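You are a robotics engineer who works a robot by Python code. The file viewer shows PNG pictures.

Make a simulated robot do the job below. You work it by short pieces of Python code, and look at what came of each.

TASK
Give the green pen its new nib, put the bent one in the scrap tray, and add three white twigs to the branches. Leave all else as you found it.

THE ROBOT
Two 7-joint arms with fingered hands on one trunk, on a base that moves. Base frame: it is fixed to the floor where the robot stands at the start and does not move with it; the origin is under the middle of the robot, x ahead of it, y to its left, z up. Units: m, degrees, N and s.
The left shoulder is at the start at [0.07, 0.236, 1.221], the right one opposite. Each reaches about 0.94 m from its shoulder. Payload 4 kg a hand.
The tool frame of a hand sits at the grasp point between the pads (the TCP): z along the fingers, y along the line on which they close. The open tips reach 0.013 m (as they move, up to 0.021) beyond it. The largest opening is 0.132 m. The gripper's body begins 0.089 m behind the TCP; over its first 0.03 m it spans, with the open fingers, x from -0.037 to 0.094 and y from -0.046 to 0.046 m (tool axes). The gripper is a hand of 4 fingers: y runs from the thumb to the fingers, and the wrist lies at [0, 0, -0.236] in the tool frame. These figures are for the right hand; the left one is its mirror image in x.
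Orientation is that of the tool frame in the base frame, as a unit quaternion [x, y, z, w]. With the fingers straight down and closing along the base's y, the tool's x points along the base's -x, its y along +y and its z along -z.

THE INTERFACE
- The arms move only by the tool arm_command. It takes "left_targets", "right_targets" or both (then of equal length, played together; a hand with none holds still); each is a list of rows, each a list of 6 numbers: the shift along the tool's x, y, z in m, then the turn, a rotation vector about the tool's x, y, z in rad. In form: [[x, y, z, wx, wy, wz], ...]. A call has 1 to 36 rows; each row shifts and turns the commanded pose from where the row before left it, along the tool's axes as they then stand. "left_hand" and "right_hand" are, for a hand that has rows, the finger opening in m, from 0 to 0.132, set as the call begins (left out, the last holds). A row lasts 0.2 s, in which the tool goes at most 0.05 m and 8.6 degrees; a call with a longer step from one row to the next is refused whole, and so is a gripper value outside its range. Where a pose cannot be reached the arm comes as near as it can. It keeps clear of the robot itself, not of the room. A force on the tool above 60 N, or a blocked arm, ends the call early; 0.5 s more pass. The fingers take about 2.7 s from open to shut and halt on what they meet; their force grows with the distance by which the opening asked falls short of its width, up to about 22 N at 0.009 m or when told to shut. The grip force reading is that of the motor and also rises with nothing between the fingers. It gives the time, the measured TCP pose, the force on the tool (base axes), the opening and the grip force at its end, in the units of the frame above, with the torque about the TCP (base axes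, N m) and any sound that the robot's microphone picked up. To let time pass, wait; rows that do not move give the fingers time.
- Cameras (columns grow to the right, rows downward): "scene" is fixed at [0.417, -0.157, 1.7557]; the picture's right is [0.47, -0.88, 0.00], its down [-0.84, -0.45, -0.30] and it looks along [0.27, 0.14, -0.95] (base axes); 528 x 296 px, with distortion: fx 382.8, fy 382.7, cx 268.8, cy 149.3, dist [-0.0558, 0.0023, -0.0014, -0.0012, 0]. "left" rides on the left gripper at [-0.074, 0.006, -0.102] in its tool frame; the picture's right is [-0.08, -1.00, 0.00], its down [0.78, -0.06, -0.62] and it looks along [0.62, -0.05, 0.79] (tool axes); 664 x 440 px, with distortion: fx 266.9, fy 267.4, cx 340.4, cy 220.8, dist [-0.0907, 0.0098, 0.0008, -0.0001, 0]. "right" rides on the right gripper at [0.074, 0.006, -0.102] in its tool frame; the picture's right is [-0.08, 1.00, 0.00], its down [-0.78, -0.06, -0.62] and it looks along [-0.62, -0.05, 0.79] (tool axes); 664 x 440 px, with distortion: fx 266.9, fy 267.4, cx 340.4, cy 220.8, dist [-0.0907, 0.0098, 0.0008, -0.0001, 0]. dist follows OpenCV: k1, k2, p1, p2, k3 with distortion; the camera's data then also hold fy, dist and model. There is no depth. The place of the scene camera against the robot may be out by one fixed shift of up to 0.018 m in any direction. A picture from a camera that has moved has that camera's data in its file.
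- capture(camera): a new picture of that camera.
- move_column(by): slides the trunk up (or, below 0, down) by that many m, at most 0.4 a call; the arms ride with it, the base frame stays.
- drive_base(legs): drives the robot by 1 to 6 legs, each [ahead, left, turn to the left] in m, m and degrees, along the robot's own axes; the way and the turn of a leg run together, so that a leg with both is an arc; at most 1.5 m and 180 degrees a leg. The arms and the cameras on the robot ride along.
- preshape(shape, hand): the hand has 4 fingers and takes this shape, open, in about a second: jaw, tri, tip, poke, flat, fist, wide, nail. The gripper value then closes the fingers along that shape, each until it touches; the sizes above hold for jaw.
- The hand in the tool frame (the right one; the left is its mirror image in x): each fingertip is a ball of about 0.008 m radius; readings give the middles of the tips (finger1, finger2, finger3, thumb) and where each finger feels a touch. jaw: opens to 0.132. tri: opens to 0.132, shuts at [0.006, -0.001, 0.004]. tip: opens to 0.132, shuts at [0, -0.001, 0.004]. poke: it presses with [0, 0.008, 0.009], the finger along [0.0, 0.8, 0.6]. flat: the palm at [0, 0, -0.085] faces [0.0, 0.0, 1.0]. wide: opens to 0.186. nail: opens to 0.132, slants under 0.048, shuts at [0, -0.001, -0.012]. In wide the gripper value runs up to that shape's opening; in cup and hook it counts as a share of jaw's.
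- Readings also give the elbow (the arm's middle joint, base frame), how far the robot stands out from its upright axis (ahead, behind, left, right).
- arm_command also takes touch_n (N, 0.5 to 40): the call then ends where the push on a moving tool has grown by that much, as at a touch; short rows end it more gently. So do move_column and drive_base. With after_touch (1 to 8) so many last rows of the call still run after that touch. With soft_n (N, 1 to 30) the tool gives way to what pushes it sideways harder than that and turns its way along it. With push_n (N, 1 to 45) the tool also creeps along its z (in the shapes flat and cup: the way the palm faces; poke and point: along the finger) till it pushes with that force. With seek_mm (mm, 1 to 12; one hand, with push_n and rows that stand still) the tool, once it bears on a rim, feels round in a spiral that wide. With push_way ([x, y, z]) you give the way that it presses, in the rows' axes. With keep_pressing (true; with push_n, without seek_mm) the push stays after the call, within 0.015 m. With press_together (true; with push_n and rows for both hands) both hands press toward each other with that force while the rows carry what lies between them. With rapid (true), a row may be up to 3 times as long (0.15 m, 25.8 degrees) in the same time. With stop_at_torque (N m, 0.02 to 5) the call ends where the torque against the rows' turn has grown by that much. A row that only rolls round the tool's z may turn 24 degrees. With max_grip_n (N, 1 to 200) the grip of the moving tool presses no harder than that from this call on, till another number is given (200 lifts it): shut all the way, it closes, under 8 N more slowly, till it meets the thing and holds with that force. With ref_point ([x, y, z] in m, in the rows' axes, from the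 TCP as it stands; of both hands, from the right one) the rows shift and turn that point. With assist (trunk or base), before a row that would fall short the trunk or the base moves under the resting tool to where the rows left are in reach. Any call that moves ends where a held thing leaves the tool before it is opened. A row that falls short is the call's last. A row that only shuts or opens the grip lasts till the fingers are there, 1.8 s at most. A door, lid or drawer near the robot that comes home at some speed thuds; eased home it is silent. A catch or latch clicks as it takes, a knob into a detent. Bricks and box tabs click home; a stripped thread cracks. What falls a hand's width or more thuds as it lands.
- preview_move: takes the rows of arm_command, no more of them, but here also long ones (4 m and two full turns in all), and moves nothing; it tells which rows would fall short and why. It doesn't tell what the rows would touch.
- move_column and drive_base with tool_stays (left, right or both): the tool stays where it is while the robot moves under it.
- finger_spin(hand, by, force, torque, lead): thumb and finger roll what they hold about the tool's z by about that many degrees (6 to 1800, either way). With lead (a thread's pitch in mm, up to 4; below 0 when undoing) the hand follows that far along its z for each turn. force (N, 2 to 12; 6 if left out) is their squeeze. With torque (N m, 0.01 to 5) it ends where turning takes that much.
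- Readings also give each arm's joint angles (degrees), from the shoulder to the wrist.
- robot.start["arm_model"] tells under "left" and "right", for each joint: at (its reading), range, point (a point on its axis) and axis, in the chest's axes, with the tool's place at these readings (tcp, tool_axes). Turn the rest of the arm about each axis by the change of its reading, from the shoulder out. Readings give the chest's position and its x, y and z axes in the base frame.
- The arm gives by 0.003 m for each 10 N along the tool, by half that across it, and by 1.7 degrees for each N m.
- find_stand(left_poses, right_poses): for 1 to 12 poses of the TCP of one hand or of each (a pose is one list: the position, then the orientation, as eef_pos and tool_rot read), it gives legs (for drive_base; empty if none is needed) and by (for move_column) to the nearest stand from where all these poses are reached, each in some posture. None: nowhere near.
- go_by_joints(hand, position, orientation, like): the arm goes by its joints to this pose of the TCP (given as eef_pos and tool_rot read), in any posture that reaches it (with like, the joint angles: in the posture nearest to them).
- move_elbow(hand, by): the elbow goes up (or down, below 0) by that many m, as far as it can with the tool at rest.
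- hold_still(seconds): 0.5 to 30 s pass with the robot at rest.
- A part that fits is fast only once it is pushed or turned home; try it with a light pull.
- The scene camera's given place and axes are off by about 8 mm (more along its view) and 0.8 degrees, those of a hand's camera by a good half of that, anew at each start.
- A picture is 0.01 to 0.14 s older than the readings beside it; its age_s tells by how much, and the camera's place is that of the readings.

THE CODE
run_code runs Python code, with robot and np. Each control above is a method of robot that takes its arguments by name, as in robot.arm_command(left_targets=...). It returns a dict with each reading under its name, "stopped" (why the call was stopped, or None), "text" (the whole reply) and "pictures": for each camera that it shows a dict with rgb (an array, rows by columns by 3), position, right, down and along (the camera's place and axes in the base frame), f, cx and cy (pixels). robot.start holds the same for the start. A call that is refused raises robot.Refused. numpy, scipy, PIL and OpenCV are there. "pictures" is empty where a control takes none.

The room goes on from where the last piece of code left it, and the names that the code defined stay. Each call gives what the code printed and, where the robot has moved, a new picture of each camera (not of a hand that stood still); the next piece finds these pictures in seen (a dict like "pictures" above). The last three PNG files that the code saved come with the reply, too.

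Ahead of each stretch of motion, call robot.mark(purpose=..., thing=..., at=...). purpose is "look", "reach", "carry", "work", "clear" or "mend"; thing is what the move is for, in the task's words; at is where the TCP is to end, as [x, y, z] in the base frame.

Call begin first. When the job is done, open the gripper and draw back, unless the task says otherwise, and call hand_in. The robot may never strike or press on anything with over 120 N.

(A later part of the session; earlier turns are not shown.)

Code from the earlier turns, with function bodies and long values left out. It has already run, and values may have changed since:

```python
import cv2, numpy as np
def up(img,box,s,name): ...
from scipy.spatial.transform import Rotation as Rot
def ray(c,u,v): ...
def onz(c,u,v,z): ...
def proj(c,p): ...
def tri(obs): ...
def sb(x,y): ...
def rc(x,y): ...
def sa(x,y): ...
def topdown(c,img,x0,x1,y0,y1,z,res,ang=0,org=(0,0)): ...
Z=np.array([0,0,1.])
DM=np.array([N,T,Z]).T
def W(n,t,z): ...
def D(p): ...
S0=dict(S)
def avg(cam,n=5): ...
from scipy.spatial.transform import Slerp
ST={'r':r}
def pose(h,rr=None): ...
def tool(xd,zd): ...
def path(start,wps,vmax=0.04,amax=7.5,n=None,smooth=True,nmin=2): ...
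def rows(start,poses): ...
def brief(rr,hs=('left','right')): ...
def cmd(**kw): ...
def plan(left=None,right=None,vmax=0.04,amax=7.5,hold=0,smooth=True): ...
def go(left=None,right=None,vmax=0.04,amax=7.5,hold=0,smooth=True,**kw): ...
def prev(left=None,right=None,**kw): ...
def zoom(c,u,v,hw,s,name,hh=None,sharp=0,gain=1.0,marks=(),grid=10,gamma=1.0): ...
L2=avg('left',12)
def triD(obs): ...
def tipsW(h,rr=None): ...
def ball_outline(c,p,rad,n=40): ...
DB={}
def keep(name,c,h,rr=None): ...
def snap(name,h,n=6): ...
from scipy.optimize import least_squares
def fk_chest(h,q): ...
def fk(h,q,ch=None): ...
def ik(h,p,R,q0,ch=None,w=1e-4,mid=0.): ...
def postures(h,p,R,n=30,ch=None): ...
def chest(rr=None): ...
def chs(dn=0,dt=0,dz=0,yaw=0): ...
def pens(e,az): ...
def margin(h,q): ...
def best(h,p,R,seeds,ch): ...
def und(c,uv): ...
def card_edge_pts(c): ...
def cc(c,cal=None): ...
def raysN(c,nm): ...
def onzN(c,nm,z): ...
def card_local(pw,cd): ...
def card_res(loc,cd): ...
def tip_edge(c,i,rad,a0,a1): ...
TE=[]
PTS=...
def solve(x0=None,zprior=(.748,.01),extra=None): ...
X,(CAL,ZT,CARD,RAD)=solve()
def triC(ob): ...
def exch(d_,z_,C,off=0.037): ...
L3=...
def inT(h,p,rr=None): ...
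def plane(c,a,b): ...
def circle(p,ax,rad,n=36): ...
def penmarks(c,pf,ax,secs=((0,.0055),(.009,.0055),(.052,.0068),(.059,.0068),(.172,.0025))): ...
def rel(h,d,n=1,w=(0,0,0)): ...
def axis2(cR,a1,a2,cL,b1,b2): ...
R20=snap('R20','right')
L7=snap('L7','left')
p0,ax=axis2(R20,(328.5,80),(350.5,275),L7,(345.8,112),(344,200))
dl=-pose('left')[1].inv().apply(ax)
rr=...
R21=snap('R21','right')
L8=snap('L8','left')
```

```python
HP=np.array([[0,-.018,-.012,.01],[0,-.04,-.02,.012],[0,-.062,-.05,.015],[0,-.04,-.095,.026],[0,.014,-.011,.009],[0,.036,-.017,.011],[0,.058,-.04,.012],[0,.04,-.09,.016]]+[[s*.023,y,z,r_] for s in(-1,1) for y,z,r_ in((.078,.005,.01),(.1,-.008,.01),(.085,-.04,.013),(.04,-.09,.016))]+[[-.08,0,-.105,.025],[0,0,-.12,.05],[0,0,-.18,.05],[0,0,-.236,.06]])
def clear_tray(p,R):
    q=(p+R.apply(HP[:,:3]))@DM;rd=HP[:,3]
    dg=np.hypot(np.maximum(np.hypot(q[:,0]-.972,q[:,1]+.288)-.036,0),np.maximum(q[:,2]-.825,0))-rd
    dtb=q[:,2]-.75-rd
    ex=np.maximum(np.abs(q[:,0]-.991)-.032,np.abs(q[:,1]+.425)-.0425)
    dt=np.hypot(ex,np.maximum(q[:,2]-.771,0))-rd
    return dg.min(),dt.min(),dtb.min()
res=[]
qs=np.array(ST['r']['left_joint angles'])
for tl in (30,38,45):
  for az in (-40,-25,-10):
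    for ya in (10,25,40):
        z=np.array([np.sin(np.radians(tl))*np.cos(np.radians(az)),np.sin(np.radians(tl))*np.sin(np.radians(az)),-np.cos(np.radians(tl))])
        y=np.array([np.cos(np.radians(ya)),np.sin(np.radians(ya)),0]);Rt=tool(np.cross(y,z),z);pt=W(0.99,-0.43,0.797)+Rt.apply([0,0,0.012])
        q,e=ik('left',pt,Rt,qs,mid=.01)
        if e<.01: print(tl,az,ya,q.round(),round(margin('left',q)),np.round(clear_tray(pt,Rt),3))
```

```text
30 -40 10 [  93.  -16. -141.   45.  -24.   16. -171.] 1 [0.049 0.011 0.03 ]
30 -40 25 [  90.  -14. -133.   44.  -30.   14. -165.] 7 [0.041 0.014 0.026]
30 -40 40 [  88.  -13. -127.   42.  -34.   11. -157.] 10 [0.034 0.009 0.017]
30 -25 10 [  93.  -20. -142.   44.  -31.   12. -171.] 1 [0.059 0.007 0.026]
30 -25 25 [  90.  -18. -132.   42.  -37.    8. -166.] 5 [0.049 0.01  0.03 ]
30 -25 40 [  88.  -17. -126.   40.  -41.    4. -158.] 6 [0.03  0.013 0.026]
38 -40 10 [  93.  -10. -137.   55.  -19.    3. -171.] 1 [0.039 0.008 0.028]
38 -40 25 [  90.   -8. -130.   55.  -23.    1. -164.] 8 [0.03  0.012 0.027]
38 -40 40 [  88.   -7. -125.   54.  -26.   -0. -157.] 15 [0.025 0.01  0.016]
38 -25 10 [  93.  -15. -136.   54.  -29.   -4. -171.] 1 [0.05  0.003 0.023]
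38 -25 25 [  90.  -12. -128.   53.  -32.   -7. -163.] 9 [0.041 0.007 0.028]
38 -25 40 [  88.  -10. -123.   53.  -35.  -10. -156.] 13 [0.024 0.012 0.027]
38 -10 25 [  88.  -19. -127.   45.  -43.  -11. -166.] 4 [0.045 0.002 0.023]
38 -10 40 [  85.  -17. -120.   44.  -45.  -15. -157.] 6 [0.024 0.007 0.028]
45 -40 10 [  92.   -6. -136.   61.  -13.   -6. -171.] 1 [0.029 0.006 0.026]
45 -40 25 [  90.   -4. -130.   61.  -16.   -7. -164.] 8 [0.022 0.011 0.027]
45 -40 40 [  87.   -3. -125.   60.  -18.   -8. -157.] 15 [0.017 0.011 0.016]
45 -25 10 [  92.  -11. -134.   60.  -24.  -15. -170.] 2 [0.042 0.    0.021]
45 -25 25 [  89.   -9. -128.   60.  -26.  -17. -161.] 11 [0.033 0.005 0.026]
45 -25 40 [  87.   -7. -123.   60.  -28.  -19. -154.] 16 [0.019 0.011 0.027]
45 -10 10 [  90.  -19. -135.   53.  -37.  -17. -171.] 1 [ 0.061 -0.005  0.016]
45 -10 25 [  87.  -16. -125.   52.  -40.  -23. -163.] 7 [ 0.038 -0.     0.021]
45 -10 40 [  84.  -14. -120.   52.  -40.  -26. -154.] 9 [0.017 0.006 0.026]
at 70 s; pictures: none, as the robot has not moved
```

```python
def lean(tl,az,ya):
    z=np.array([np.sin(np.radians(tl))*np.cos(np.radians(az)),np.sin(np.radians(tl))*np.sin(np.radians(az)),-np.cos(np.radians(tl))])
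    y=np.array([np.cos(np.radians(ya)),np.sin(np.radians(ya)),0]);return tool(np.cross(y,z),z)
HR=np.array([[0,-.012,.003,.01],[0,-.035,-.012,.012],[0,-.055,-.045,.015],[0,-.04,-.095,.026]]+[[x,y,z,r_] for x in(-.023,0,.023) for y,z,r_ in((.01,.005,.009),(.032,-.008,.011),(.055,-.04,.013),(.04,-.09,.016))]+[[.08,0,-.105,.025],[0,0,-.12,.05],[0,0,-.18,.05],[0,0,-.236,.06]]+[[x,0,.004,.006] for x in np.arange(-.06,.11,.015)])
def hands_gap(pl,pr):
    a=pl[0]+pl[1].apply(HP[:,:3]);b=pr[0]+pr[1].apply(HR[:,:3])
    return (np.linalg.norm(a[:,None]-b[None],axis=2)-HP[:,3][:,None]-HR[:,3][None]).min()
Rt=lean(38,-32,32);pt=W(0.99,-0.427,0.793)+Rt.apply([0,0,0.012])
p,R=pose('left')
wp=[(p+W(0.015,0.02,0.015),R),(pt+W(-0.03,0.005,0.075),Rt),(pt,Rt)]
for q in path((p,R),wp,vmax=0.03): print(D(q[0]).round(3),round(hands_gap(q,pose('right')),3),np.round(clear_tray(*q),3))
pv=robot.preview_move(**plan(left=wp,vmax=0.03));print(pv['text'])
if 'every row' in pv['text']:
    robot.mark(purpose='carry',thing='bent nib',at=list(pt))
    rr=go(left=wp,vmax=0.03)
    L9=snap('L9','left');R22=snap('R22','right')
    zoom(L9,342,200,130,4,'a.png',hh=120,gamma=.8,grid=20)
    zoom(R22,240,80,90,6,'b.png',hh=75,gamma=.8,grid=20)
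```

```text
[ 0.804 -0.421  0.934] 0.017 [0.097 0.133 0.11 ]
[ 0.816 -0.413  0.938] 0.024 [0.088 0.13  0.115]
[ 0.836 -0.411  0.931] 0.025 [0.078 0.124 0.117]
[ 0.857 -0.413  0.92 ] 0.023 [0.059 0.109 0.114]
[ 0.878 -0.416  0.908] 0.03 [0.046 0.098 0.11 ]
[ 0.899 -0.418  0.896] 0.027 [0.04  0.09  0.107]
[ 0.92  -0.421  0.885] 0.036 [0.04  0.086 0.104]
[ 0.941 -0.423  0.873] 0.045 [0.041 0.084 0.101]
[ 0.96  -0.425  0.859] 0.052 [0.046 0.079 0.097]
[ 0.974 -0.427  0.838] 0.062 [0.045 0.06  0.078]
[ 0.985 -0.429  0.812] 0.059 [0.031 0.035 0.052]
[ 0.993 -0.43   0.793] 0.054 [0.03  0.017 0.033]
[ 0.996 -0.431  0.784] 0.052 [0.028 0.008 0.024]
every row is in reach
left fingertips at the last pose, as now bent (base frame): [[1.14, -0.043, 0.814], [1.079, -0.094, 0.794], [1.109, -0.027, 0.783], [1.069, -0.112, 0.789]]
t 73.5 stopped: None
left D [ 0.9979 -0.432   0.7836] x [-0.434  0.695 -0.574] z [ 0.52  -0.327 -0.789] F [-0.12 -0.38 -0.5 ] tq [-0.04, 0.01, -0.02] gap 0.0039 gf 9.1 q [88.8, -8.1, -125.3, 55.5, -29.5, -6.2, -161.0]
  > left_touch: [-, [0.0006, 0.0046, -0.0119], -, [0.0015, -0.0051, -0.0116]]
  > right_touch: [[0.0226, 0.0033, 0.0033], [-0.0004, 0.0051, 0.0031], [-0.024, 0.0057, 0.0032], [-0.0002, -0.0053, 0.0024]]
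  > left joints allow a turn about the tool's z of: [30.0, -280.0]
zoom a.png px = 212 + X/4, 80 + Y/4
zoom b.png px = 150 + X/6, 5 + Y/6
at 73 s; pictures: scene, left, a.png, b.png
```

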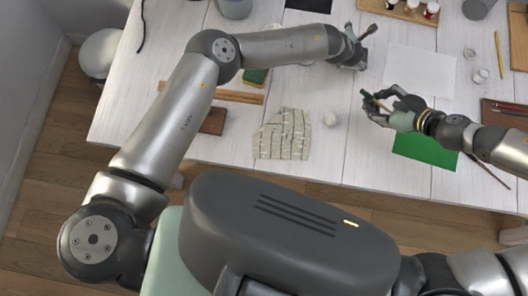

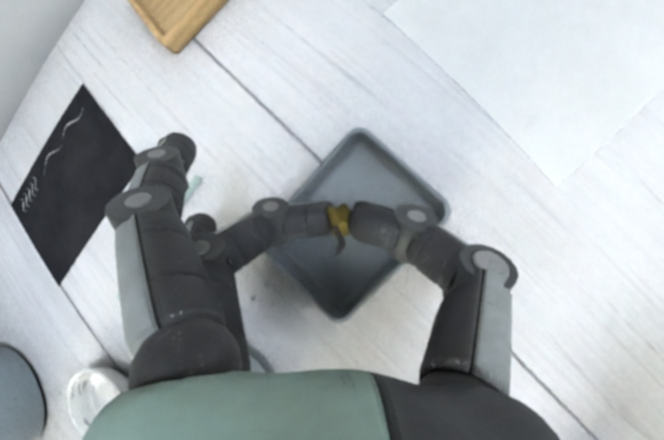

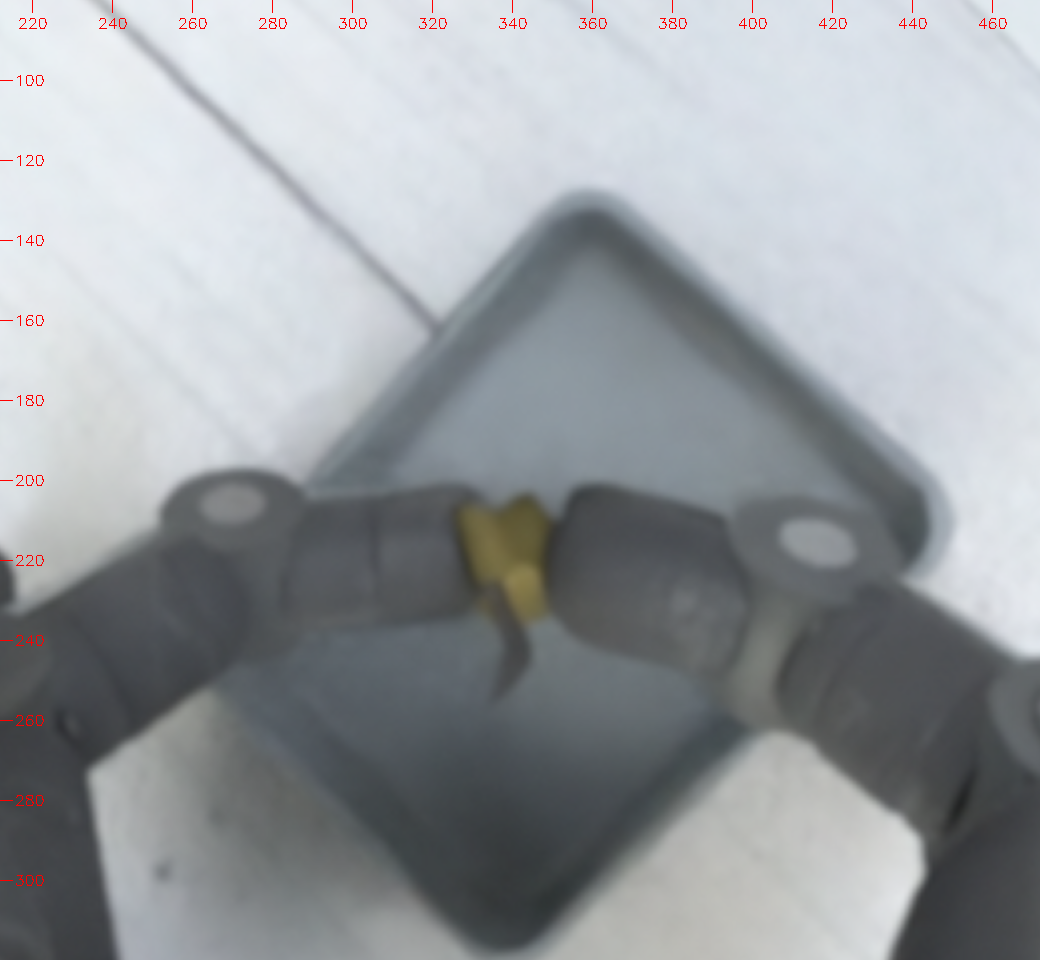

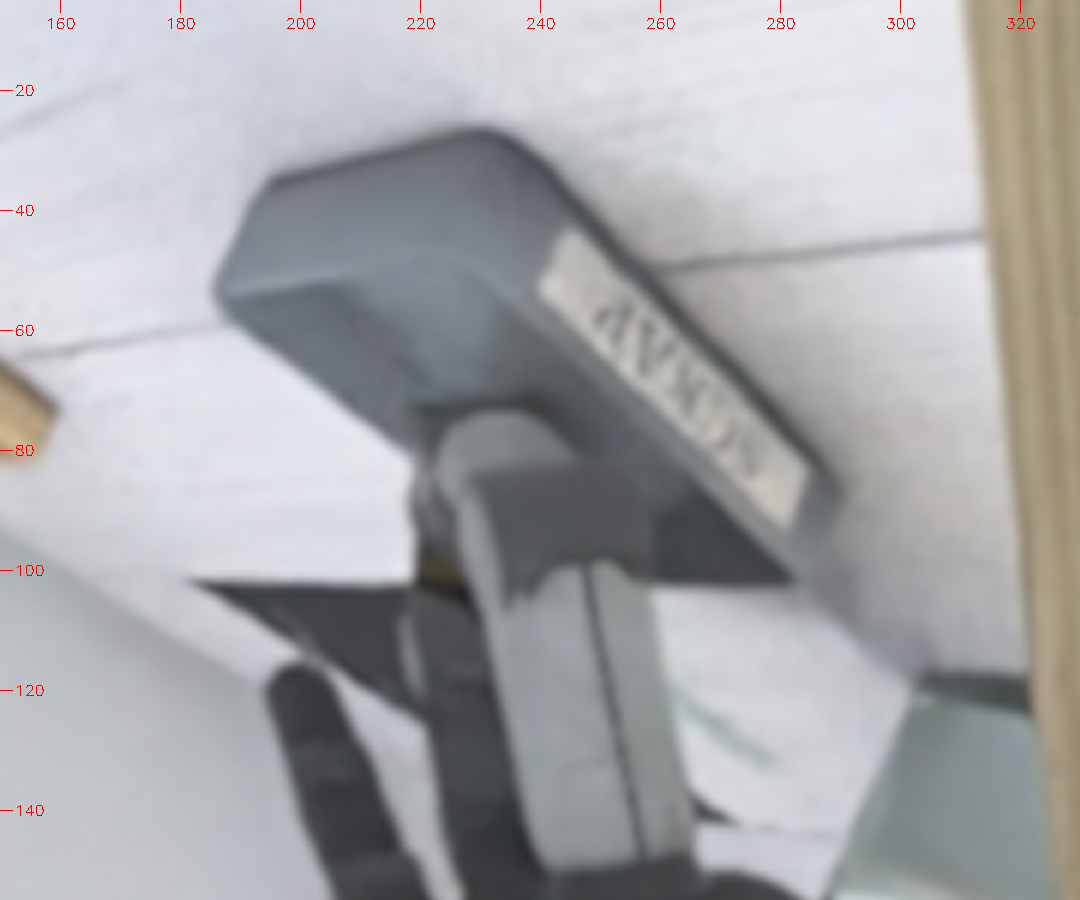

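```python
robot.mark(purpose='clear',thing='bent nib',at=list(pose('left')[0]))
rr=cmd(left_targets=[[0.]*6]*3,left_hand=0.023);brief(rr,['left'])
L10=snap('L10','left');zoom(L10,352,220,110,5,'a.png',hh=110,gamma=.8,grid=20);
```

```text
t 75.2 stopped: None
left D [ 0.998  -0.4318  0.7834] x [-0.434  0.695 -0.574] z [ 0.52  -0.327 -0.789] F [-0.41 -0.6  -0.7 ] tq [0.0, 0.0, 0.0] gap 0.0231 gf 0.1 q [88.8, -8.1, -125.3, 55.5, -29.5, -6.3, -161.0]
  > left_mean force: [-0.19, -0.05, -0.03]
  > right_mean force: [0.05, 0.05, -0.37]
  > right_touch: [[0.0233, 0.0025, 0.0039], [0.0003, 0.0034, 0.0036], [-0.0243, 0.0064, 0.0027], [-0.001, -0.0071, 0.0022]]
  > left joints allow a turn about the tool's z of: [30.0, -280.0]
zoom a.png px = 242 + X/5, 110 + Y/5
at 75 s; pictures: scene, left, a.png
```

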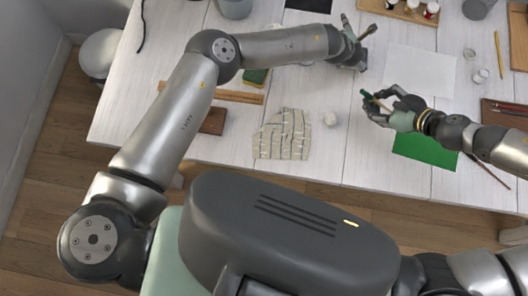

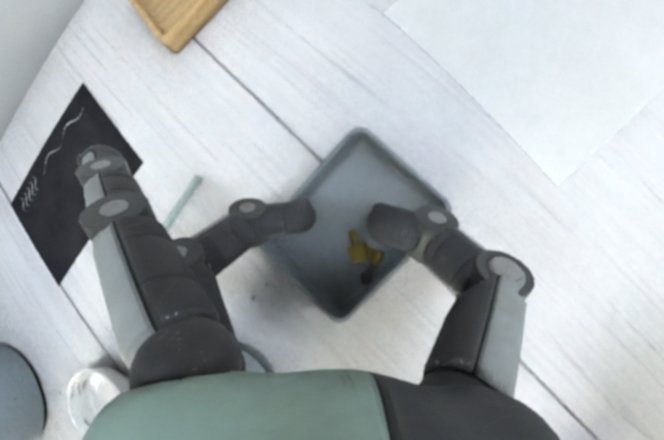

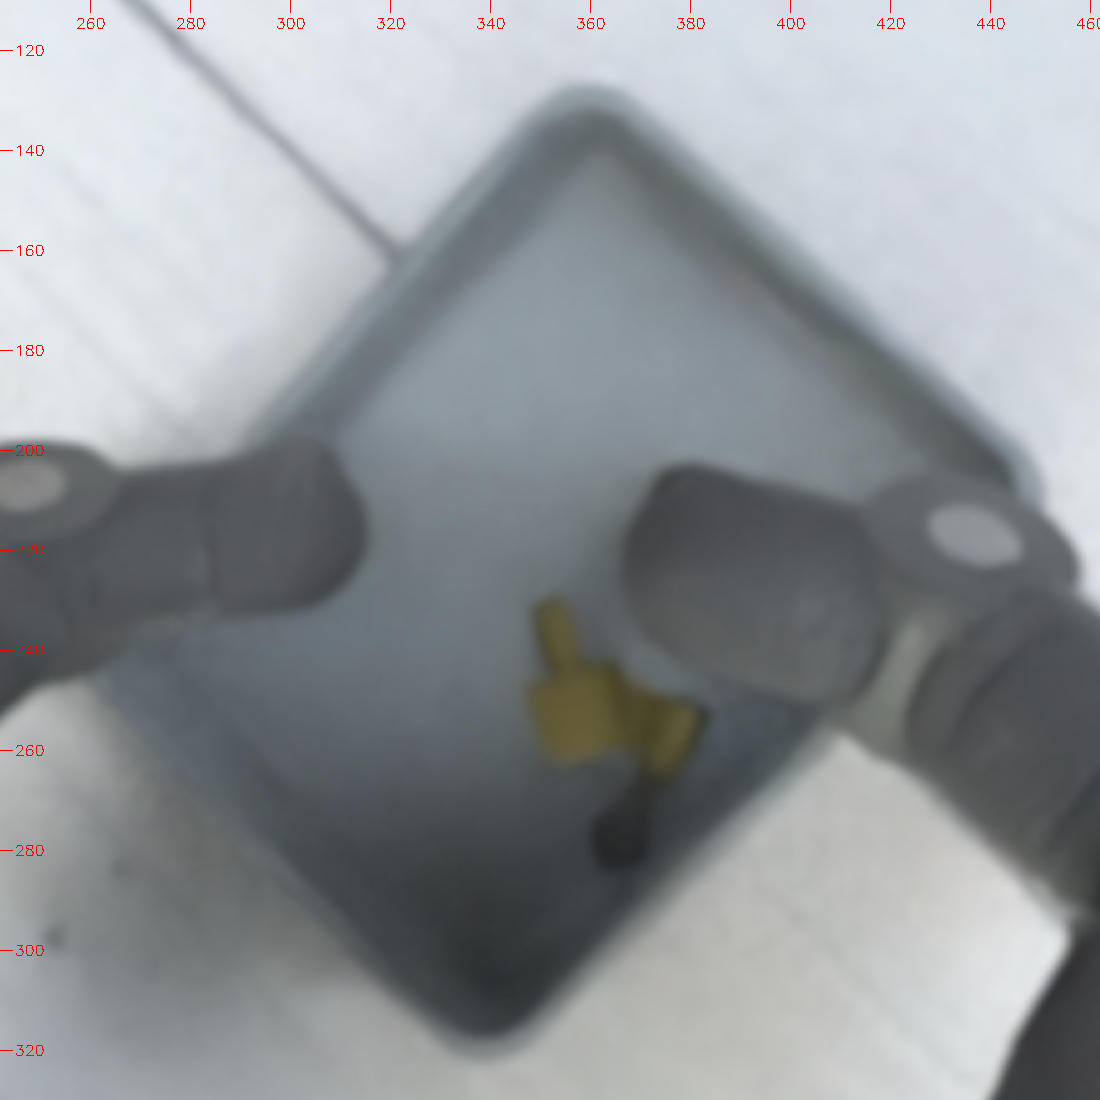

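```python
print('new nib top',D(onz(cc(L2),322,150,.7735)),D(onz(cc(S0),172.3,119,.770)))
RB=tool([0,-1,0],[0,0,-1])
p,R=pose('left');sl=Slerp([0,1],Rot.concatenate([R,RB]))
pb=W(0.697,0.045,0.80)
wp=[(p+W(-0.03,0.02,0.075),sl(0.05)),(W(0.83,-0.22,0.90),sl(0.45)),(pb+W(0.005,-0.02,0.04),RB),(pb,RB)]
ps=path((p,R),wp,vmax=0.04,amax=8)
print(len(ps),min(hands_gap(q,pose('right')) for q in ps),np.min([clear_tray(*q) for q in ps[1:]],axis=0))
a=plan(left=wp,amax=8)
pv=robot.preview_move(**a);print(pv['text'])
if 'every row' in pv['text']:
    robot.mark(purpose='reach',thing='new nib',at=list(pb))
    rr=cmd(**a);brief(rr,['left'])
    L11=snap('L11','left',10)
    u=proj(cc(L11),W(0.697,0.045,0.772));zoom(L11,u[0],u[1]+10,55,10,'a.png',gamma=.8,marks=[u],sharp=1)
```

```text
new nib top [0.6974 0.0442 0.7735] [0.699 0.046 0.77 ]
23 0.054347318162039006 [0.022  0.0463 0.035 ]
every row is in reach
left fingertips at the last pose, as now bent (base frame): [[0.543, 0.247, 0.807], [0.629, 0.251, 0.807], [0.558, 0.204, 0.808], [0.668, 0.264, 0.809]]
t 80.8 stopped: None
left D [0.6959 0.0433 0.7962] x [-0.003 -1.     0.004] z [ 0.005 -0.004 -1.   ] F [-0.28 -0.22 -0.2 ] tq [0.03, -0.01, 0.03] gap 0.0231 gf 0.0 q [105.9, 62.3, -124.8, 119.1, -68.2, -3.7, -36.6]
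  > right_touch: [[0.0237, 0.0028, 0.003], [0.0003, 0.0029, 0.0024], [-0.0241, 0.0063, 0.0016], [0.0002, -0.0068, 0.0024]]
  > left joints allow a turn about the tool's z of: [140.0, -210.0]
zoom a.png px = 291 + X/10, 137 + Y/10
at 81 s; pictures: scene, left, a.png
```

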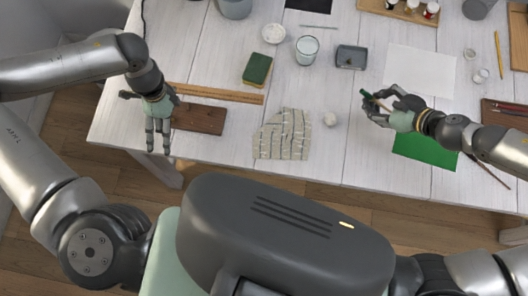

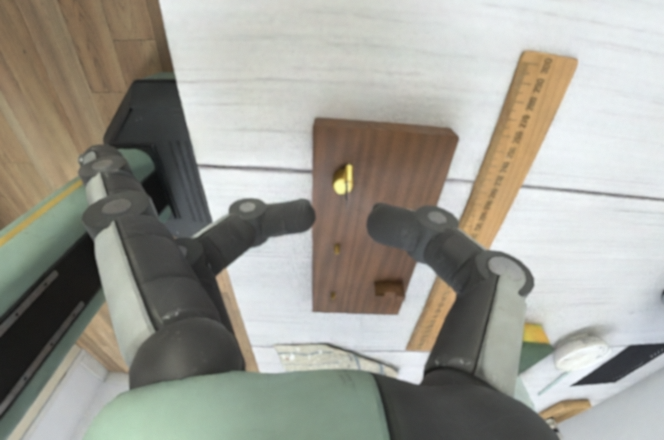

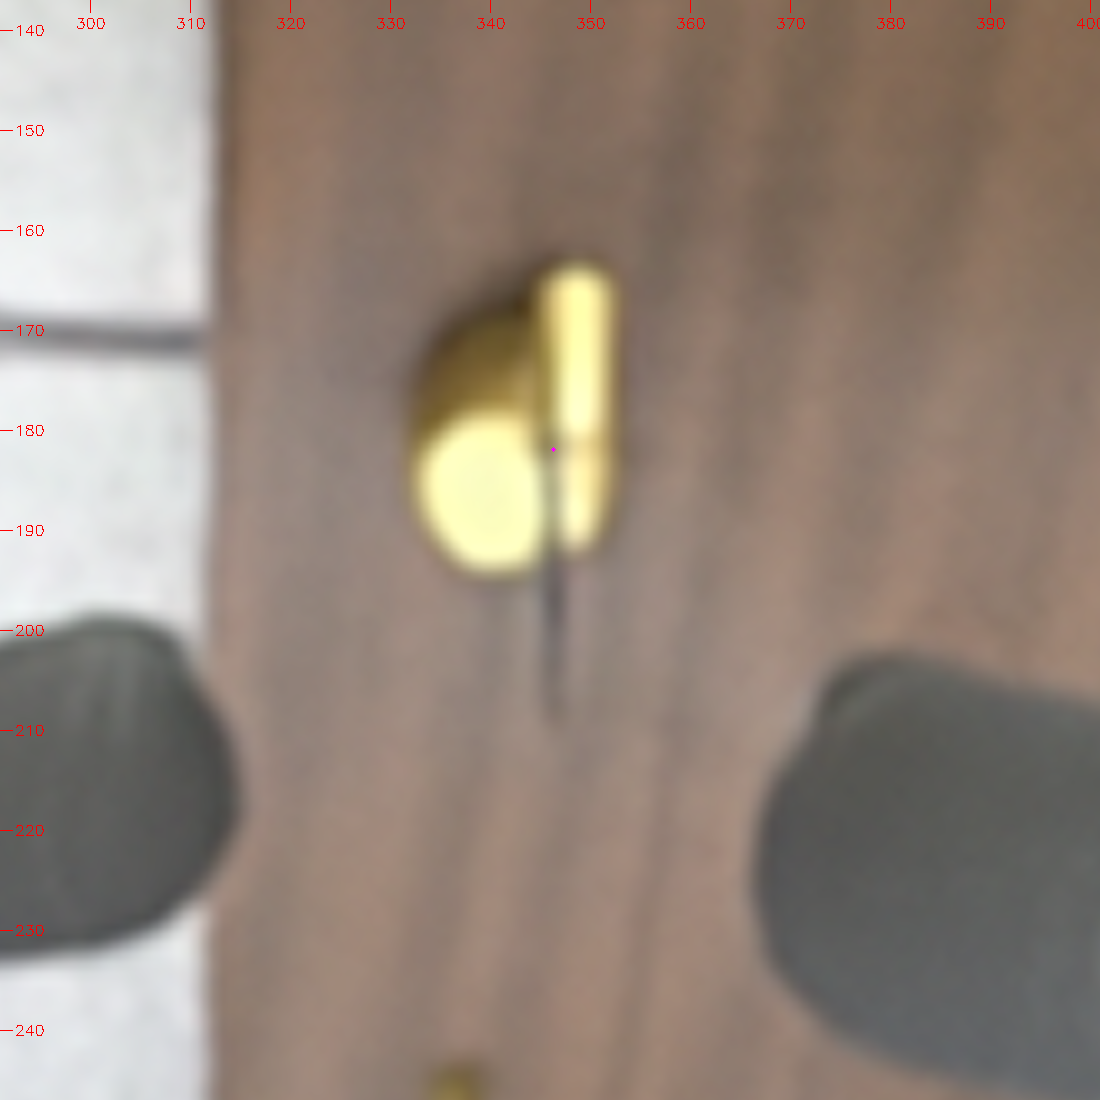

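```python
print('collar top',triC([('L2',322,150.3),('L11',342.4,186.4)]))
print('tip',triC([('L2',325,155),('L11',346.3,209)]))
print('flange end',triC([('L2',301.5,146),('L11',348.6,166)]))
print('block corner',triC([('L2',283,164.7),('L11',314.5,127)]),triC([('L2',501,180),('L11',313,312)]))
pc=W(*triC([('L2',322,150.3),('L11',342.4,186.4)])[0])
print(inT('left',pc),ST['r']['left_fingertips'])
for n_,uv in (('finger',(298.5,216)),('thumb',(388,224))):
    o,d=ray(cc(L11),*uv);o=inT('left',o);d=pose('left')[1].inv().apply(d);print(n_,o+d*(0-o[0])/d[0])
for n_,uv in (('finger in',(315,217)),('thumb in',(366.3,224))):
    o,d=ray(cc(L11),*uv);o=inT('left',o);d=pose('left')[1].inv().apply(d);print(n_,o+d*(0-o[0])/d[0])
zoom(L11,345,190,30,16,'a.png',sharp=1,marks=np.vstack([proj(cc(L11),circle(pc-Z*s,Z,.0055)) for s in (0,.0095)]))
zoom(L2,318,150,25,18,'b.png',sharp=1,gain=1.3,marks=np.vstack([proj(cc(L2),circle(pc-Z*s,Z,.0055)) for s in (0,.0095)]));
```

```text
collar top (array([0.6959, 0.0435, 0.7731]), array([0.0013, 0.0013]))
tip (array([0.6989, 0.0403, 0.7894]), array([0.0023, 0.0023]))
flange end (array([0.6983, 0.0571, 0.7742]), array([0.0015, 0.0015]))
block corner (array([0.6784, 0.0727, 0.7628]), array([0.0009, 0.0009])) (array([ 0.6794, -0.0986,  0.7621]), array([0.0007, 0.0007]))
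[-0.0003  0.0002  0.0231] [[-0.0232, 0.1028, -0.0125], [0.0005, 0.02, -0.0104], [0.0231, 0.1017, -0.0122], [-0.0002, -0.0213, -0.0123]]
finger [ 0.      0.022  -0.0083]
thumb [ 0.     -0.0204 -0.01  ]
finger in [ 0.      0.0142 -0.0082]
thumb in [ 0.     -0.01   -0.0111]
zoom a.png px = 315 + X/16, 160 + Y/16
zoom b.png px = 293 + X/18, 125 + Y/18
at 81 s; pictures: a.png, b.png
```

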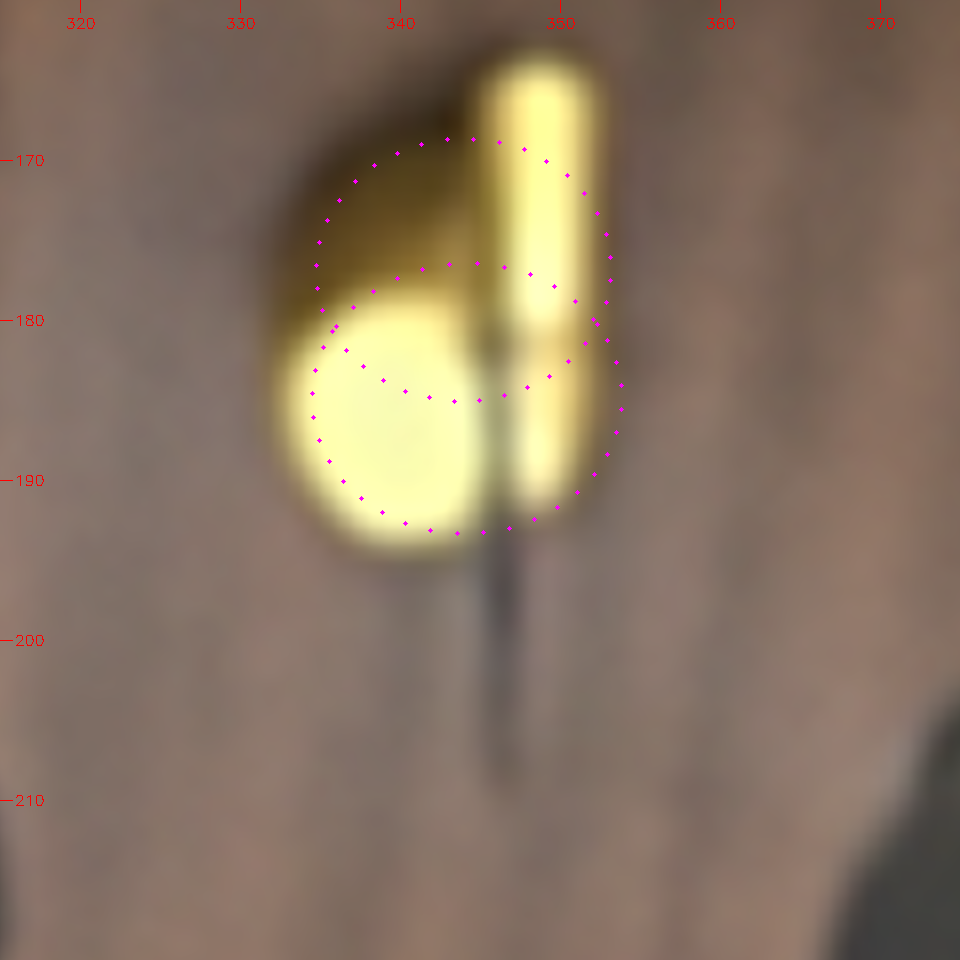

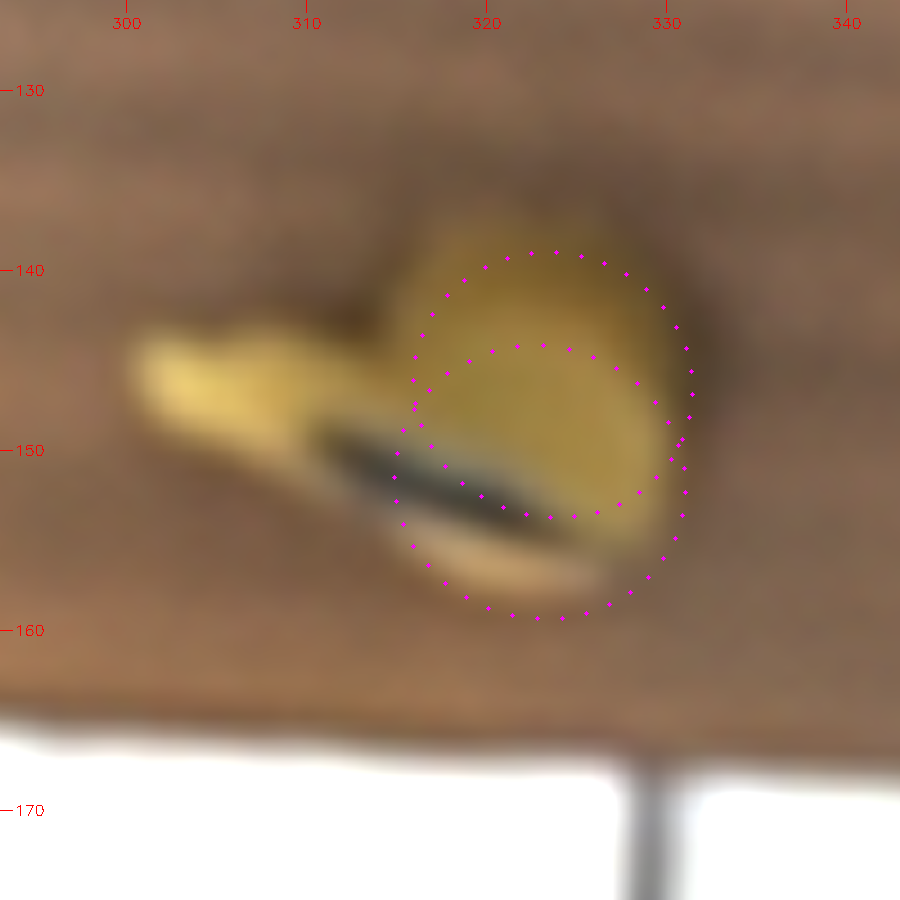

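```python
for k,c in DB.items():
    if c['hand']!='scene':
        p,R=c['pose'];print(k,R.inv().apply(np.array(c['position'])-p),R.inv().apply(c['along']),R.inv().apply(c['right']))
x=robot.capture(camera='left');print(x['text'])
```

```text
R0 [ 0.0723  0.0077 -0.1015] [-0.6155 -0.0465  0.7868] [-0.0771  0.997  -0.0015]
L0 [-0.0729  0.0054 -0.1013] [ 0.6146 -0.048   0.7874] [-0.0767 -0.9971 -0.0008]
R1 [ 0.0726  0.0089 -0.1018] [-0.6158 -0.048   0.7864] [-0.0748  0.9972  0.0023]
L1 [-0.073   0.0057 -0.1006] [ 0.6145 -0.0463  0.7875] [-0.075  -0.9972  0.    ]
R2 [ 0.0753  0.0053 -0.1024] [-0.6151 -0.0485  0.787 ] [-0.0777  0.9969  0.0007]
L2 [-0.0729  0.0044 -0.1021] [ 0.6141 -0.0498  0.7878] [-0.0788 -0.9969 -0.0016]
R3 [ 0.0761  0.007  -0.1016] [-0.6162 -0.0486  0.7861] [-0.0772  0.997   0.001 ]
R4 [ 0.0744  0.0069 -0.1034] [-0.6164 -0.0472  0.7859] [-0.0767  0.997  -0.0004]
R5 [ 0.0756  0.0062 -0.1015] [-0.6163 -0.0502  0.7859] [-0.0803  0.9967  0.0008]
R6 [ 0.0746  0.0057 -0.1006] [-0.6153 -0.0475  0.7869] [-0.0756  0.9972  0.0011]
R7 [ 0.0747  0.0063 -0.1015] [-0.6142 -0.0452  0.7878] [-0.0758  0.9971 -0.0019]
R8 [ 0.0745  0.0072 -0.1025] [-0.6155 -0.0477  0.7866] [-0.0775  0.9969  0.    ]
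R9 [ 0.0737  0.0074 -0.1013] [-0.6146 -0.046   0.7875] [-0.077   0.997  -0.0018]
R10 [ 0.0736  0.0069 -0.1023] [-0.6142 -0.0517  0.7875] [-0.0803  0.9969  0.0027]
R11 [ 0.0745  0.006  -0.1029] [-0.6121 -0.0483  0.7893] [-0.078   0.997   0.0006]
R12 [ 0.0737  0.0072 -0.1014] [-0.6138 -0.0465  0.7881] [-0.0752  0.9971  0.0002]
R13 [ 0.0736  0.0076 -0.1032] [-0.6156 -0.0459  0.7868] [-0.0766  0.9971 -0.0018]
R14 [ 0.0736  0.0075 -0.1032] [-0.6145 -0.0469  0.7876] [-0.0765  0.9971 -0.0004]
R15 [ 0.0741  0.0068 -0.1017] [-0.6153 -0.0503  0.7867] [-0.0763  0.997   0.004 ]
R16 [ 0.0731  0.004  -0.1021] [-0.6163 -0.0489  0.786 ] [-0.0775  0.9969  0.0012]
L3 [-0.0731  0.0066 -0.1018] [ 0.6148 -0.0486  0.7872] [-0.077  -0.9971 -0.0014]
R17 [ 0.0732  0.0041 -0.102 ] [-0.6163 -0.0491  0.786 ] [-0.0776  0.9969  0.0014]
L4 [-0.0721  0.0051 -0.1031] [ 0.6141 -0.0495  0.7876] [-0.0784 -0.9969 -0.0015]
R18 [ 0.073   0.0039 -0.1021] [-0.6151 -0.0473  0.787 ] [-0.0769  0.997  -0.0001]
L5 [-0.073   0.006  -0.1018] [ 0.615  -0.0492  0.787 ] [-0.0791 -0.9968 -0.0006]
R19 [ 0.0746  0.0064 -0.1018] [-0.6149 -0.0477  0.7871] [-0.0774  0.997  -0.0001]
L6 [-0.0729  0.0062 -0.1019] [ 0.615  -0.0497  0.7869] [-0.0786 -0.9969 -0.0016]
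R20 [ 0.0738  0.0051 -0.1005] [-0.6165 -0.047   0.7859] [-0.0792  0.9968 -0.0026]
L7 [-0.0731  0.006  -0.1018] [ 0.6158 -0.0476  0.7864] [-0.0763 -0.9971 -0.0006]
R21 [ 0.0738  0.005  -0.1006] [-0.616  -0.0459  0.7864] [-0.0771  0.997  -0.0023]
L8 [-0.0741  0.0073 -0.1012] [ 0.6152 -0.049   0.7868] [-0.0775 -0.997  -0.0014]
L9 [-0.072   0.0047 -0.1003] [ 0.6151 -0.0459  0.7871] [-0.0789 -0.9969  0.0034]
R22 [ 0.0735  0.0049 -0.1008] [-0.6146 -0.046   0.7876] [-0.0785  0.9968 -0.0031]
L10 [-0.0721  0.0046 -0.1004] [ 0.6153 -0.046   0.787 ] [-0.0793 -0.9968  0.0037]
L11 [-0.0742  0.0065 -0.102 ] [ 0.6119 -0.0467  0.7896] [-0.0758 -0.9971 -0.0002]
taken
at 81 s; pictures: none, as the robot has not moved
```

```python
NOM={}
for h,sg in (('right',1),('left',-1)):
    al=np.array([-.6153*sg,-.0478,.7868]);rt_=np.array([-.0772,.997*sg,0]);al/=np.linalg.norm(al);rt_-=al*(al@rt_);rt_/=np.linalg.norm(rt_)
    NOM[h]=(np.array([.074*sg,.006,-.102]),np.array([rt_,np.cross(al,rt_),al]).T)
def fix(c):
    if c['hand']=='scene' or 'fixed' in c: return c
    t,A=NOM[c['hand']];p,R=c['pose']
    B=np.array([c['right'],c['down'],c['along']]).T;R2_=Rot.from_matrix(B@A.T)
    Rm=Rot.concatenate([R,R2_]).mean();p2=np.array(c['position'])-R2_.apply(t)
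    c['pose']=((p+p2)/2,Rm);c['fixed']=1;setcam(c);return c
def setcam(c):
    t,A=NOM[c['hand']];p,Rm=c['pose']
    c['position']=p+Rm.apply(t);c['right'],c['down'],c['along']=(Rm.as_matrix()@A).T
for c in DB.values(): fix(c)
def snap(name,h,n=6): return fix(keep(name,avg(h,n),h))
def tin(c,p): return c['pose'][1].inv().apply(np.array(p)-c['pose'][0])
def tout(c,p): return c['pose'][0]+c['pose'][1].apply(p)
for k in ('R4','R6','R7','R8','R10','R11','R15','L3','L4','L8'):
    c=DB[k];c['ce']=card_edge_pts(c);c['cen']=und(c,c['ce']) if len(c['ce'])>20 else None;print(k,len(c['ce']),end='; ')
for k,spec in {'L11':[(1,-30,70),(3,150,200)],'L10':[(1,-30,70),(3,150,200)],'L3':[(1,-30,70)],'L4':[(1,-30,70)],'R7':[(1,110,210),(3,-30,70)],'R8':[(1,110,210),(3,-30,70)],'R11':[(1,110,210),(3,-30,70)],'R4':[(0,140,220),(1,140,220),(2,130,220),(3,-90,10)]}.items():
    for i,a0,a1 in spec:
        e=tip_edge(DB[k],i,.008 if i<3 else .0095,a0,a1)
        if len(e): TE.append((k,i,und(DB[k],e)))
PTS['ctop']=[('L2',322,150.3),('L11',342.4,186.4)]
PTS['b3']=[('L2',283,164.7),('L11',314.5,127)]
PTS['b2']=PTS['b2']+[('L11',313,312)]
PTS['pf1']=[('R16',346.3,280.7),('L3',340.4,186.1)];PTS['pf2']=[('R17',346.5,280.5),('L4',341.3,222.3)]
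X,(CAL,ZT,CARD,RAD)=solve(X,zprior=(.750,.0007))
for k,ob in PTS.items(): print(k,triC(ob))
def on_x(c,u,v,x=0.,k=0):
    o,d=ray(cc(c),u,v);o=tin(c,o);d=c['pose'][1].inv().apply(d);return o+d*(x-o[k])/d[k]
for n_,uv in (('finger',(298.5,216)),('thumb',(388,224)),('finger in',(315,217)),('thumb in',(366.3,224))): print(n_,on_x(L11,*uv))
for z in (.771,.772,.773): print(tin(L11,onz(cc(L11),342.4,186.4,z)))
print(D(L11['pose'][0]))
```

```text
R4 154; R6 225; R7 140; R8 125; R10 150; R11 173; R15 134; L3 67; L4 83; L8 75; cost 1934.9881479030182 2310
{'right': array([-0.0011, -0.001 , -0.0003, -0.0033, -0.0095, -0.0052]), 'left': array([ 0.0009,  0.0034, -0.0067,  0.0034, -0.0057, -0.0041]), 'scene': array([ 0.0048, -0.0025,  0.0036, -0.0008,  0.0066, -0.004 ])}
0.7478244911631011
[ 0.7727 -0.6688 -0.1458  0.067   0.0912]
[0.0078 0.0097]
sd [0.0003 0.0003 0.0005 0.0013 0.0017 0.0013 0.0004 0.0003 0.0005 0.0014
 0.0014 0.0009 0.0076 0.0069 0.0069 0.0066 0.007  0.0084 0.0005 0.0002
 0.0003 0.0017 0.0001 0.0002 0.0002 0.0002]
b1 (array([ 0.7597, -0.0949,  0.7643]), array([0.0008, 0.0008]))
b2 (array([ 0.681 , -0.096 ,  0.7659]), array([0.0004, 0.0004, 0.0007]))
pin1 (array([ 0.6969, -0.0114,  0.7716]), array([0.0002, 0.0002]))
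pin2 (array([ 0.6977, -0.0664,  0.769 ]), array([0., 0.]))
ring (array([ 0.6372, -0.6177,  0.7588]), array([0.0005, 0.0005]))
ctop (array([0.6972, 0.0433, 0.7759]), array([0.0006, 0.0006]))
b3 (array([0.68  , 0.0722, 0.7661]), array([0.0003, 0.0003]))
pf1 (array([ 0.7992, -0.4291,  0.9273]), array([0., 0.]))
pf2 (array([ 0.7991, -0.4306,  0.9267]), array([0.0005, 0.0005]))
finger [ 0.      0.0195 -0.0106]
thumb [ 0.     -0.0222 -0.0123]
finger in [ 0.      0.0119 -0.0106]
thumb in [ 0.     -0.012  -0.0133]
[ 0.0036 -0.0012  0.025 ]
[ 0.003  -0.0011  0.024 ]
[ 0.0025 -0.0011  0.023 ]
[0.6956 0.0436 0.796 ]
at 81 s; pictures: none, as the robot has not moved
```

```python
def fit_card(c,z=.750,cd0=None):
    C=cc(c);pw=onzN(C,c['cen'],z);cd=np.array(CARD if cd0 is None else cd0)
    f=lambda x:card_res(card_local(pw,np.r_[x,cd[3:]]),cd)/.0005
    s=least_squares(f,cd[:3],loss='soft_l1',x_scale=.003);return s.x,np.sqrt(np.mean(s.fun**2))*.5
for k,c in DB.items():
    if c.get('cen') is not None: x,e=fit_card(c,ZT);print(k,x,round(e,2))
```

```text
R0 [ 0.7714 -0.6741 -0.1401] 0.73
R1 [ 0.7727 -0.6698 -0.1548] 1.07
L1 [ 0.7719 -0.6683 -0.1499] 0.48
R2 [ 0.7702 -0.6906 -0.1393] 0.65
R3 [ 0.7734 -0.6684 -0.1425] 0.61
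S0 [ 0.7726 -0.6689 -0.1486] 0.98
R4 [ 0.7731 -0.6682 -0.1483] 20.52
R6 [ 0.7732 -0.6693 -0.1554] 7.5
R7 [ 0.7717 -0.6691 -0.1568] 7.07
R8 [ 0.773  -0.6696 -0.1563] 12.04
R10 [ 0.7716 -0.6685 -0.1494] 7.76
R11 [ 0.7715 -0.669  -0.1499] 6.15
R15 [ 0.7727 -0.6684 -0.1337] 10.37
L3 [ 0.7724 -0.6686 -0.1376] 2.88
L4 [ 0.7732 -0.6698 -0.1364] 3.28
L8 [ 0.772  -0.6691 -0.1373] 0.36
at 81 s; pictures: none, as the robot has not moved
```

```python
AFTER={'R15','L3','L4','L8'}
def clean(c):
    if c.get('cen') is None: return
    x,_=fit_card(c,ZT);cd=np.r_[x,CARD[3:]];rs=card_res(card_local(onzN(cc(c),c['cen'],ZT),cd),cd);c['cen']=c['cen'][np.abs(rs)<.002]
for c in DB.values(): clean(c)
def solve(x0,zprior=(.750,.0007)):
    def un(x): return {'right':x[:6],'left':x[6:12],'scene':x[12:18]},x[18],x[19:24],x[24:26]
    keys=[k for k,c in DB.items() if c['hand']!='scene' and k not in('R0','L0') and (c.get('cen') is not None or any(k==a for ob in PTS.values() for a,_,_ in ob))]
    def f(x):
        cal,z,cd,rad=un(x);cd2=np.r_[x[26:29],cd[3:]];dp=dict(zip(keys,x[29:].reshape(-1,3)))
        C0={k:cc(DB[k],cal) for k in set(keys)|{'S0'}|{t[0] for t in TE}};C={}
        for k,c in C0.items(): C[k]=dict(c);C[k]['position']=c['position']+dp.get(k,0)
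        o=[x[29:]/.0006]
        for k,c in C.items():
            if c.get('cen') is not None:
                cdd=cd2 if k in AFTER else cd
                pw=onzN(c,c['cen'],z);L=np.linalg.norm(pw-c['position'],axis=1)
                o.append(card_res(card_local(pw,cdd),cdd)/(L/267*.4+.0002)*np.sqrt(10/len(L)))
        for k,i,nm in TE:
            c=C0[k];p,R=c['pose'];w=p+R.apply(c['tips'][i])-c['position'];d=raysN(c,nm)
            o.append((np.linalg.norm(np.cross(d,w),axis=1)-rad[int(i==3)])/.0008*np.sqrt(2/len(d)))
        for k,ob in PTS.items():
            p,e=tri([(C[a],u,v) for a,u,v in ob]);o.append(np.array(e)/.0003)
        for h,s in (('right',1),('left',1),('scene',2.5)): o.append(cal[h][:3]/(.003*s));o.append(cal[h][3:]/(.005*s))
        o.append([(z-zprior[0])/zprior[1],(rad[0]-.008)/.0004,(rad[1]-.0095)/.001])
        return np.concatenate(o)
    x0=np.r_[x0[:26],x0[26:29] if len(x0)>26 else x0[19:22],np.zeros(3*len(keys))]
    s=least_squares(f,x0,x_scale=.003,max_nfev=15)
    cov=np.linalg.inv(s.jac.T@s.jac);print('cost',s.cost,len(s.fun));print(*un(s.x),s.x[26:29],sep='\n');print('sd',np.sqrt(np.diag(cov))[:19])
    return s.x,un(s.x)
X,(CAL,ZT,CARD,RAD)=solve(X)
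for k,ob in PTS.items(): print(k,triC(ob))
for n_,uv in (('finger',(298.5,216)),('thumb',(388,224)),('finger in',(315,217)),('thumb in',(366.3,224))): print(n_,on_x(L11,*uv))
for z in (.772,.773,.774,.775): print(tin(L11,onz(cc(L11),342.4,186.4,z)))
```

```text
cost 48.237902754321986 2206
{'right': array([-0.0023, -0.0012, -0.0003, -0.0039, -0.0016, -0.0049]), 'left': array([ 0.0009,  0.0033, -0.0059,  0.0028, -0.0049, -0.0028]), 'scene': array([ 0.0038, -0.001 ,  0.0019,  0.002 ,  0.0062, -0.0018])}
0.7495147463987132
[ 0.7724 -0.6675 -0.1484  0.0677  0.0907]
[0.0079 0.0097]
[ 0.7713 -0.6672 -0.1409]
sd [0.0004 0.0004 0.0006 0.0021 0.0023 0.0019 0.0004 0.0005 0.0007 0.0022
 0.0016 0.0011 0.0063 0.0065 0.0063 0.0064 0.0057 0.0085 0.0005]
b1 (array([ 0.7593, -0.0954,  0.7634]), array([0.0006, 0.0006]))
b2 (array([ 0.6808, -0.0964,  0.7653]), array([0.0005, 0.0005, 0.0006]))
pin1 (array([ 0.6964, -0.0117,  0.7705]), array([0., 0.]))
pin2 (array([ 0.6972, -0.0668,  0.7681]), array([0.0002, 0.0002]))
ring (array([ 0.6372, -0.6177,  0.7587]), array([0.0004, 0.0004]))
ctop (array([0.6972, 0.0432, 0.7759]), array([0.0005, 0.0005]))
b3 (array([0.6802, 0.0719, 0.7662]), array([0.0002, 0.0002]))
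pf1 (array([ 0.7991, -0.4293,  0.9272]), array([0.0001, 0.0001]))
pf2 (array([ 0.799 , -0.4308,  0.9266]), array([0.0005, 0.0005]))
finger [ 0.      0.0193 -0.0105]
thumb [ 0.     -0.0222 -0.0122]
finger in [ 0.      0.0117 -0.0104]
thumb in [ 0.     -0.012  -0.0132]
[ 0.0031 -0.0013  0.024 ]
[ 0.0025 -0.0012  0.023 ]
[ 0.0019 -0.0012  0.022 ]
[ 0.0013 -0.0011  0.021 ]
at 81 s; pictures: none, as the robot has not moved
```

```python
cN=tout(L11,[0.0014,-0.0011,0.0213]);print(D(cN))
RB=tool([0,-1,0],[-0.04,0,-1])   # fingers' side (-n) a little higher
print('y axis',D(RB.apply([0,1,0])))
def tcp_for(point,R,loc): return np.array(point)-R.apply(loc)
cur=L11['pose']
ps=[(tcp_for([cN[0],cN[1],z+0.0115],RB,[0,-0.0004,-0.0115]),RB) for z in (0.789,0.779,0.772,0.767,0.7645,0.7625,0.761,0.7595,0.758,0.7565)]
robot.mark(purpose='reach',thing='new nib',at=list(ps[-3][0]))
rr=cmd(left_targets=rows(cur,ps),touch_n=3);brief(rr,['left']);print(rr['left_fingertips'])
L12=snap('L12','left',8);zoom(L12,342,225,45,12,'a.png',gamma=.8,marks=np.vstack([proj(cc(L12),circle(cN-Z*s,Z,.0055)) for s in (0,.0095)]));print(tin(L12,cN))
```

```text
[0.6968 0.0422 0.7747]
y axis [-0.9992 -0.      0.04  ]
t 83.3 stopped: stopped in row 8 (left hand): the force on the tool changed by as much as was asked; the commanded pose now lies on the row's line, as far along as the tool got
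left D [0.6975 0.0412 0.7646] x [ 0.007 -1.    -0.002] z [-0.038  0.002 -0.999] F [ 0.48 -0.15  1.  ] tq [0.0, -0.04, 0.01] gap 0.0227 gf 0.0 q [101.1, 59.1, -125.3, 114.4, -65.4, -3.5, -37.4]
  > left_touch: [-, -, -, [0.0006, -0.0212, -0.0031]]
  > right_touch: [[0.0228, 0.0027, 0.0034], [-0.0006, 0.0036, 0.0029], [-0.0237, 0.006, 0.002], [0.0001, -0.0072, 0.0023]]
  > left joints allow a turn about the tool's z of: [130.0, -210.0]
  > stopped in row 8 (left hand): the force on the tool changed by as much as was asked; the commanded pose now lies on the row's line, as far along as the tool got
[[-0.0232, 0.1028, -0.0125], [0.0005, 0.02, -0.0104], [0.0231, 0.1017, -0.0122], [-0.0002, -0.0213, -0.0123]]
zoom a.png px = 297 + X/12, 180 + Y/12
[-0.0007  0.0007 -0.0107]
at 83 s; pictures: scene, left, a.png
```

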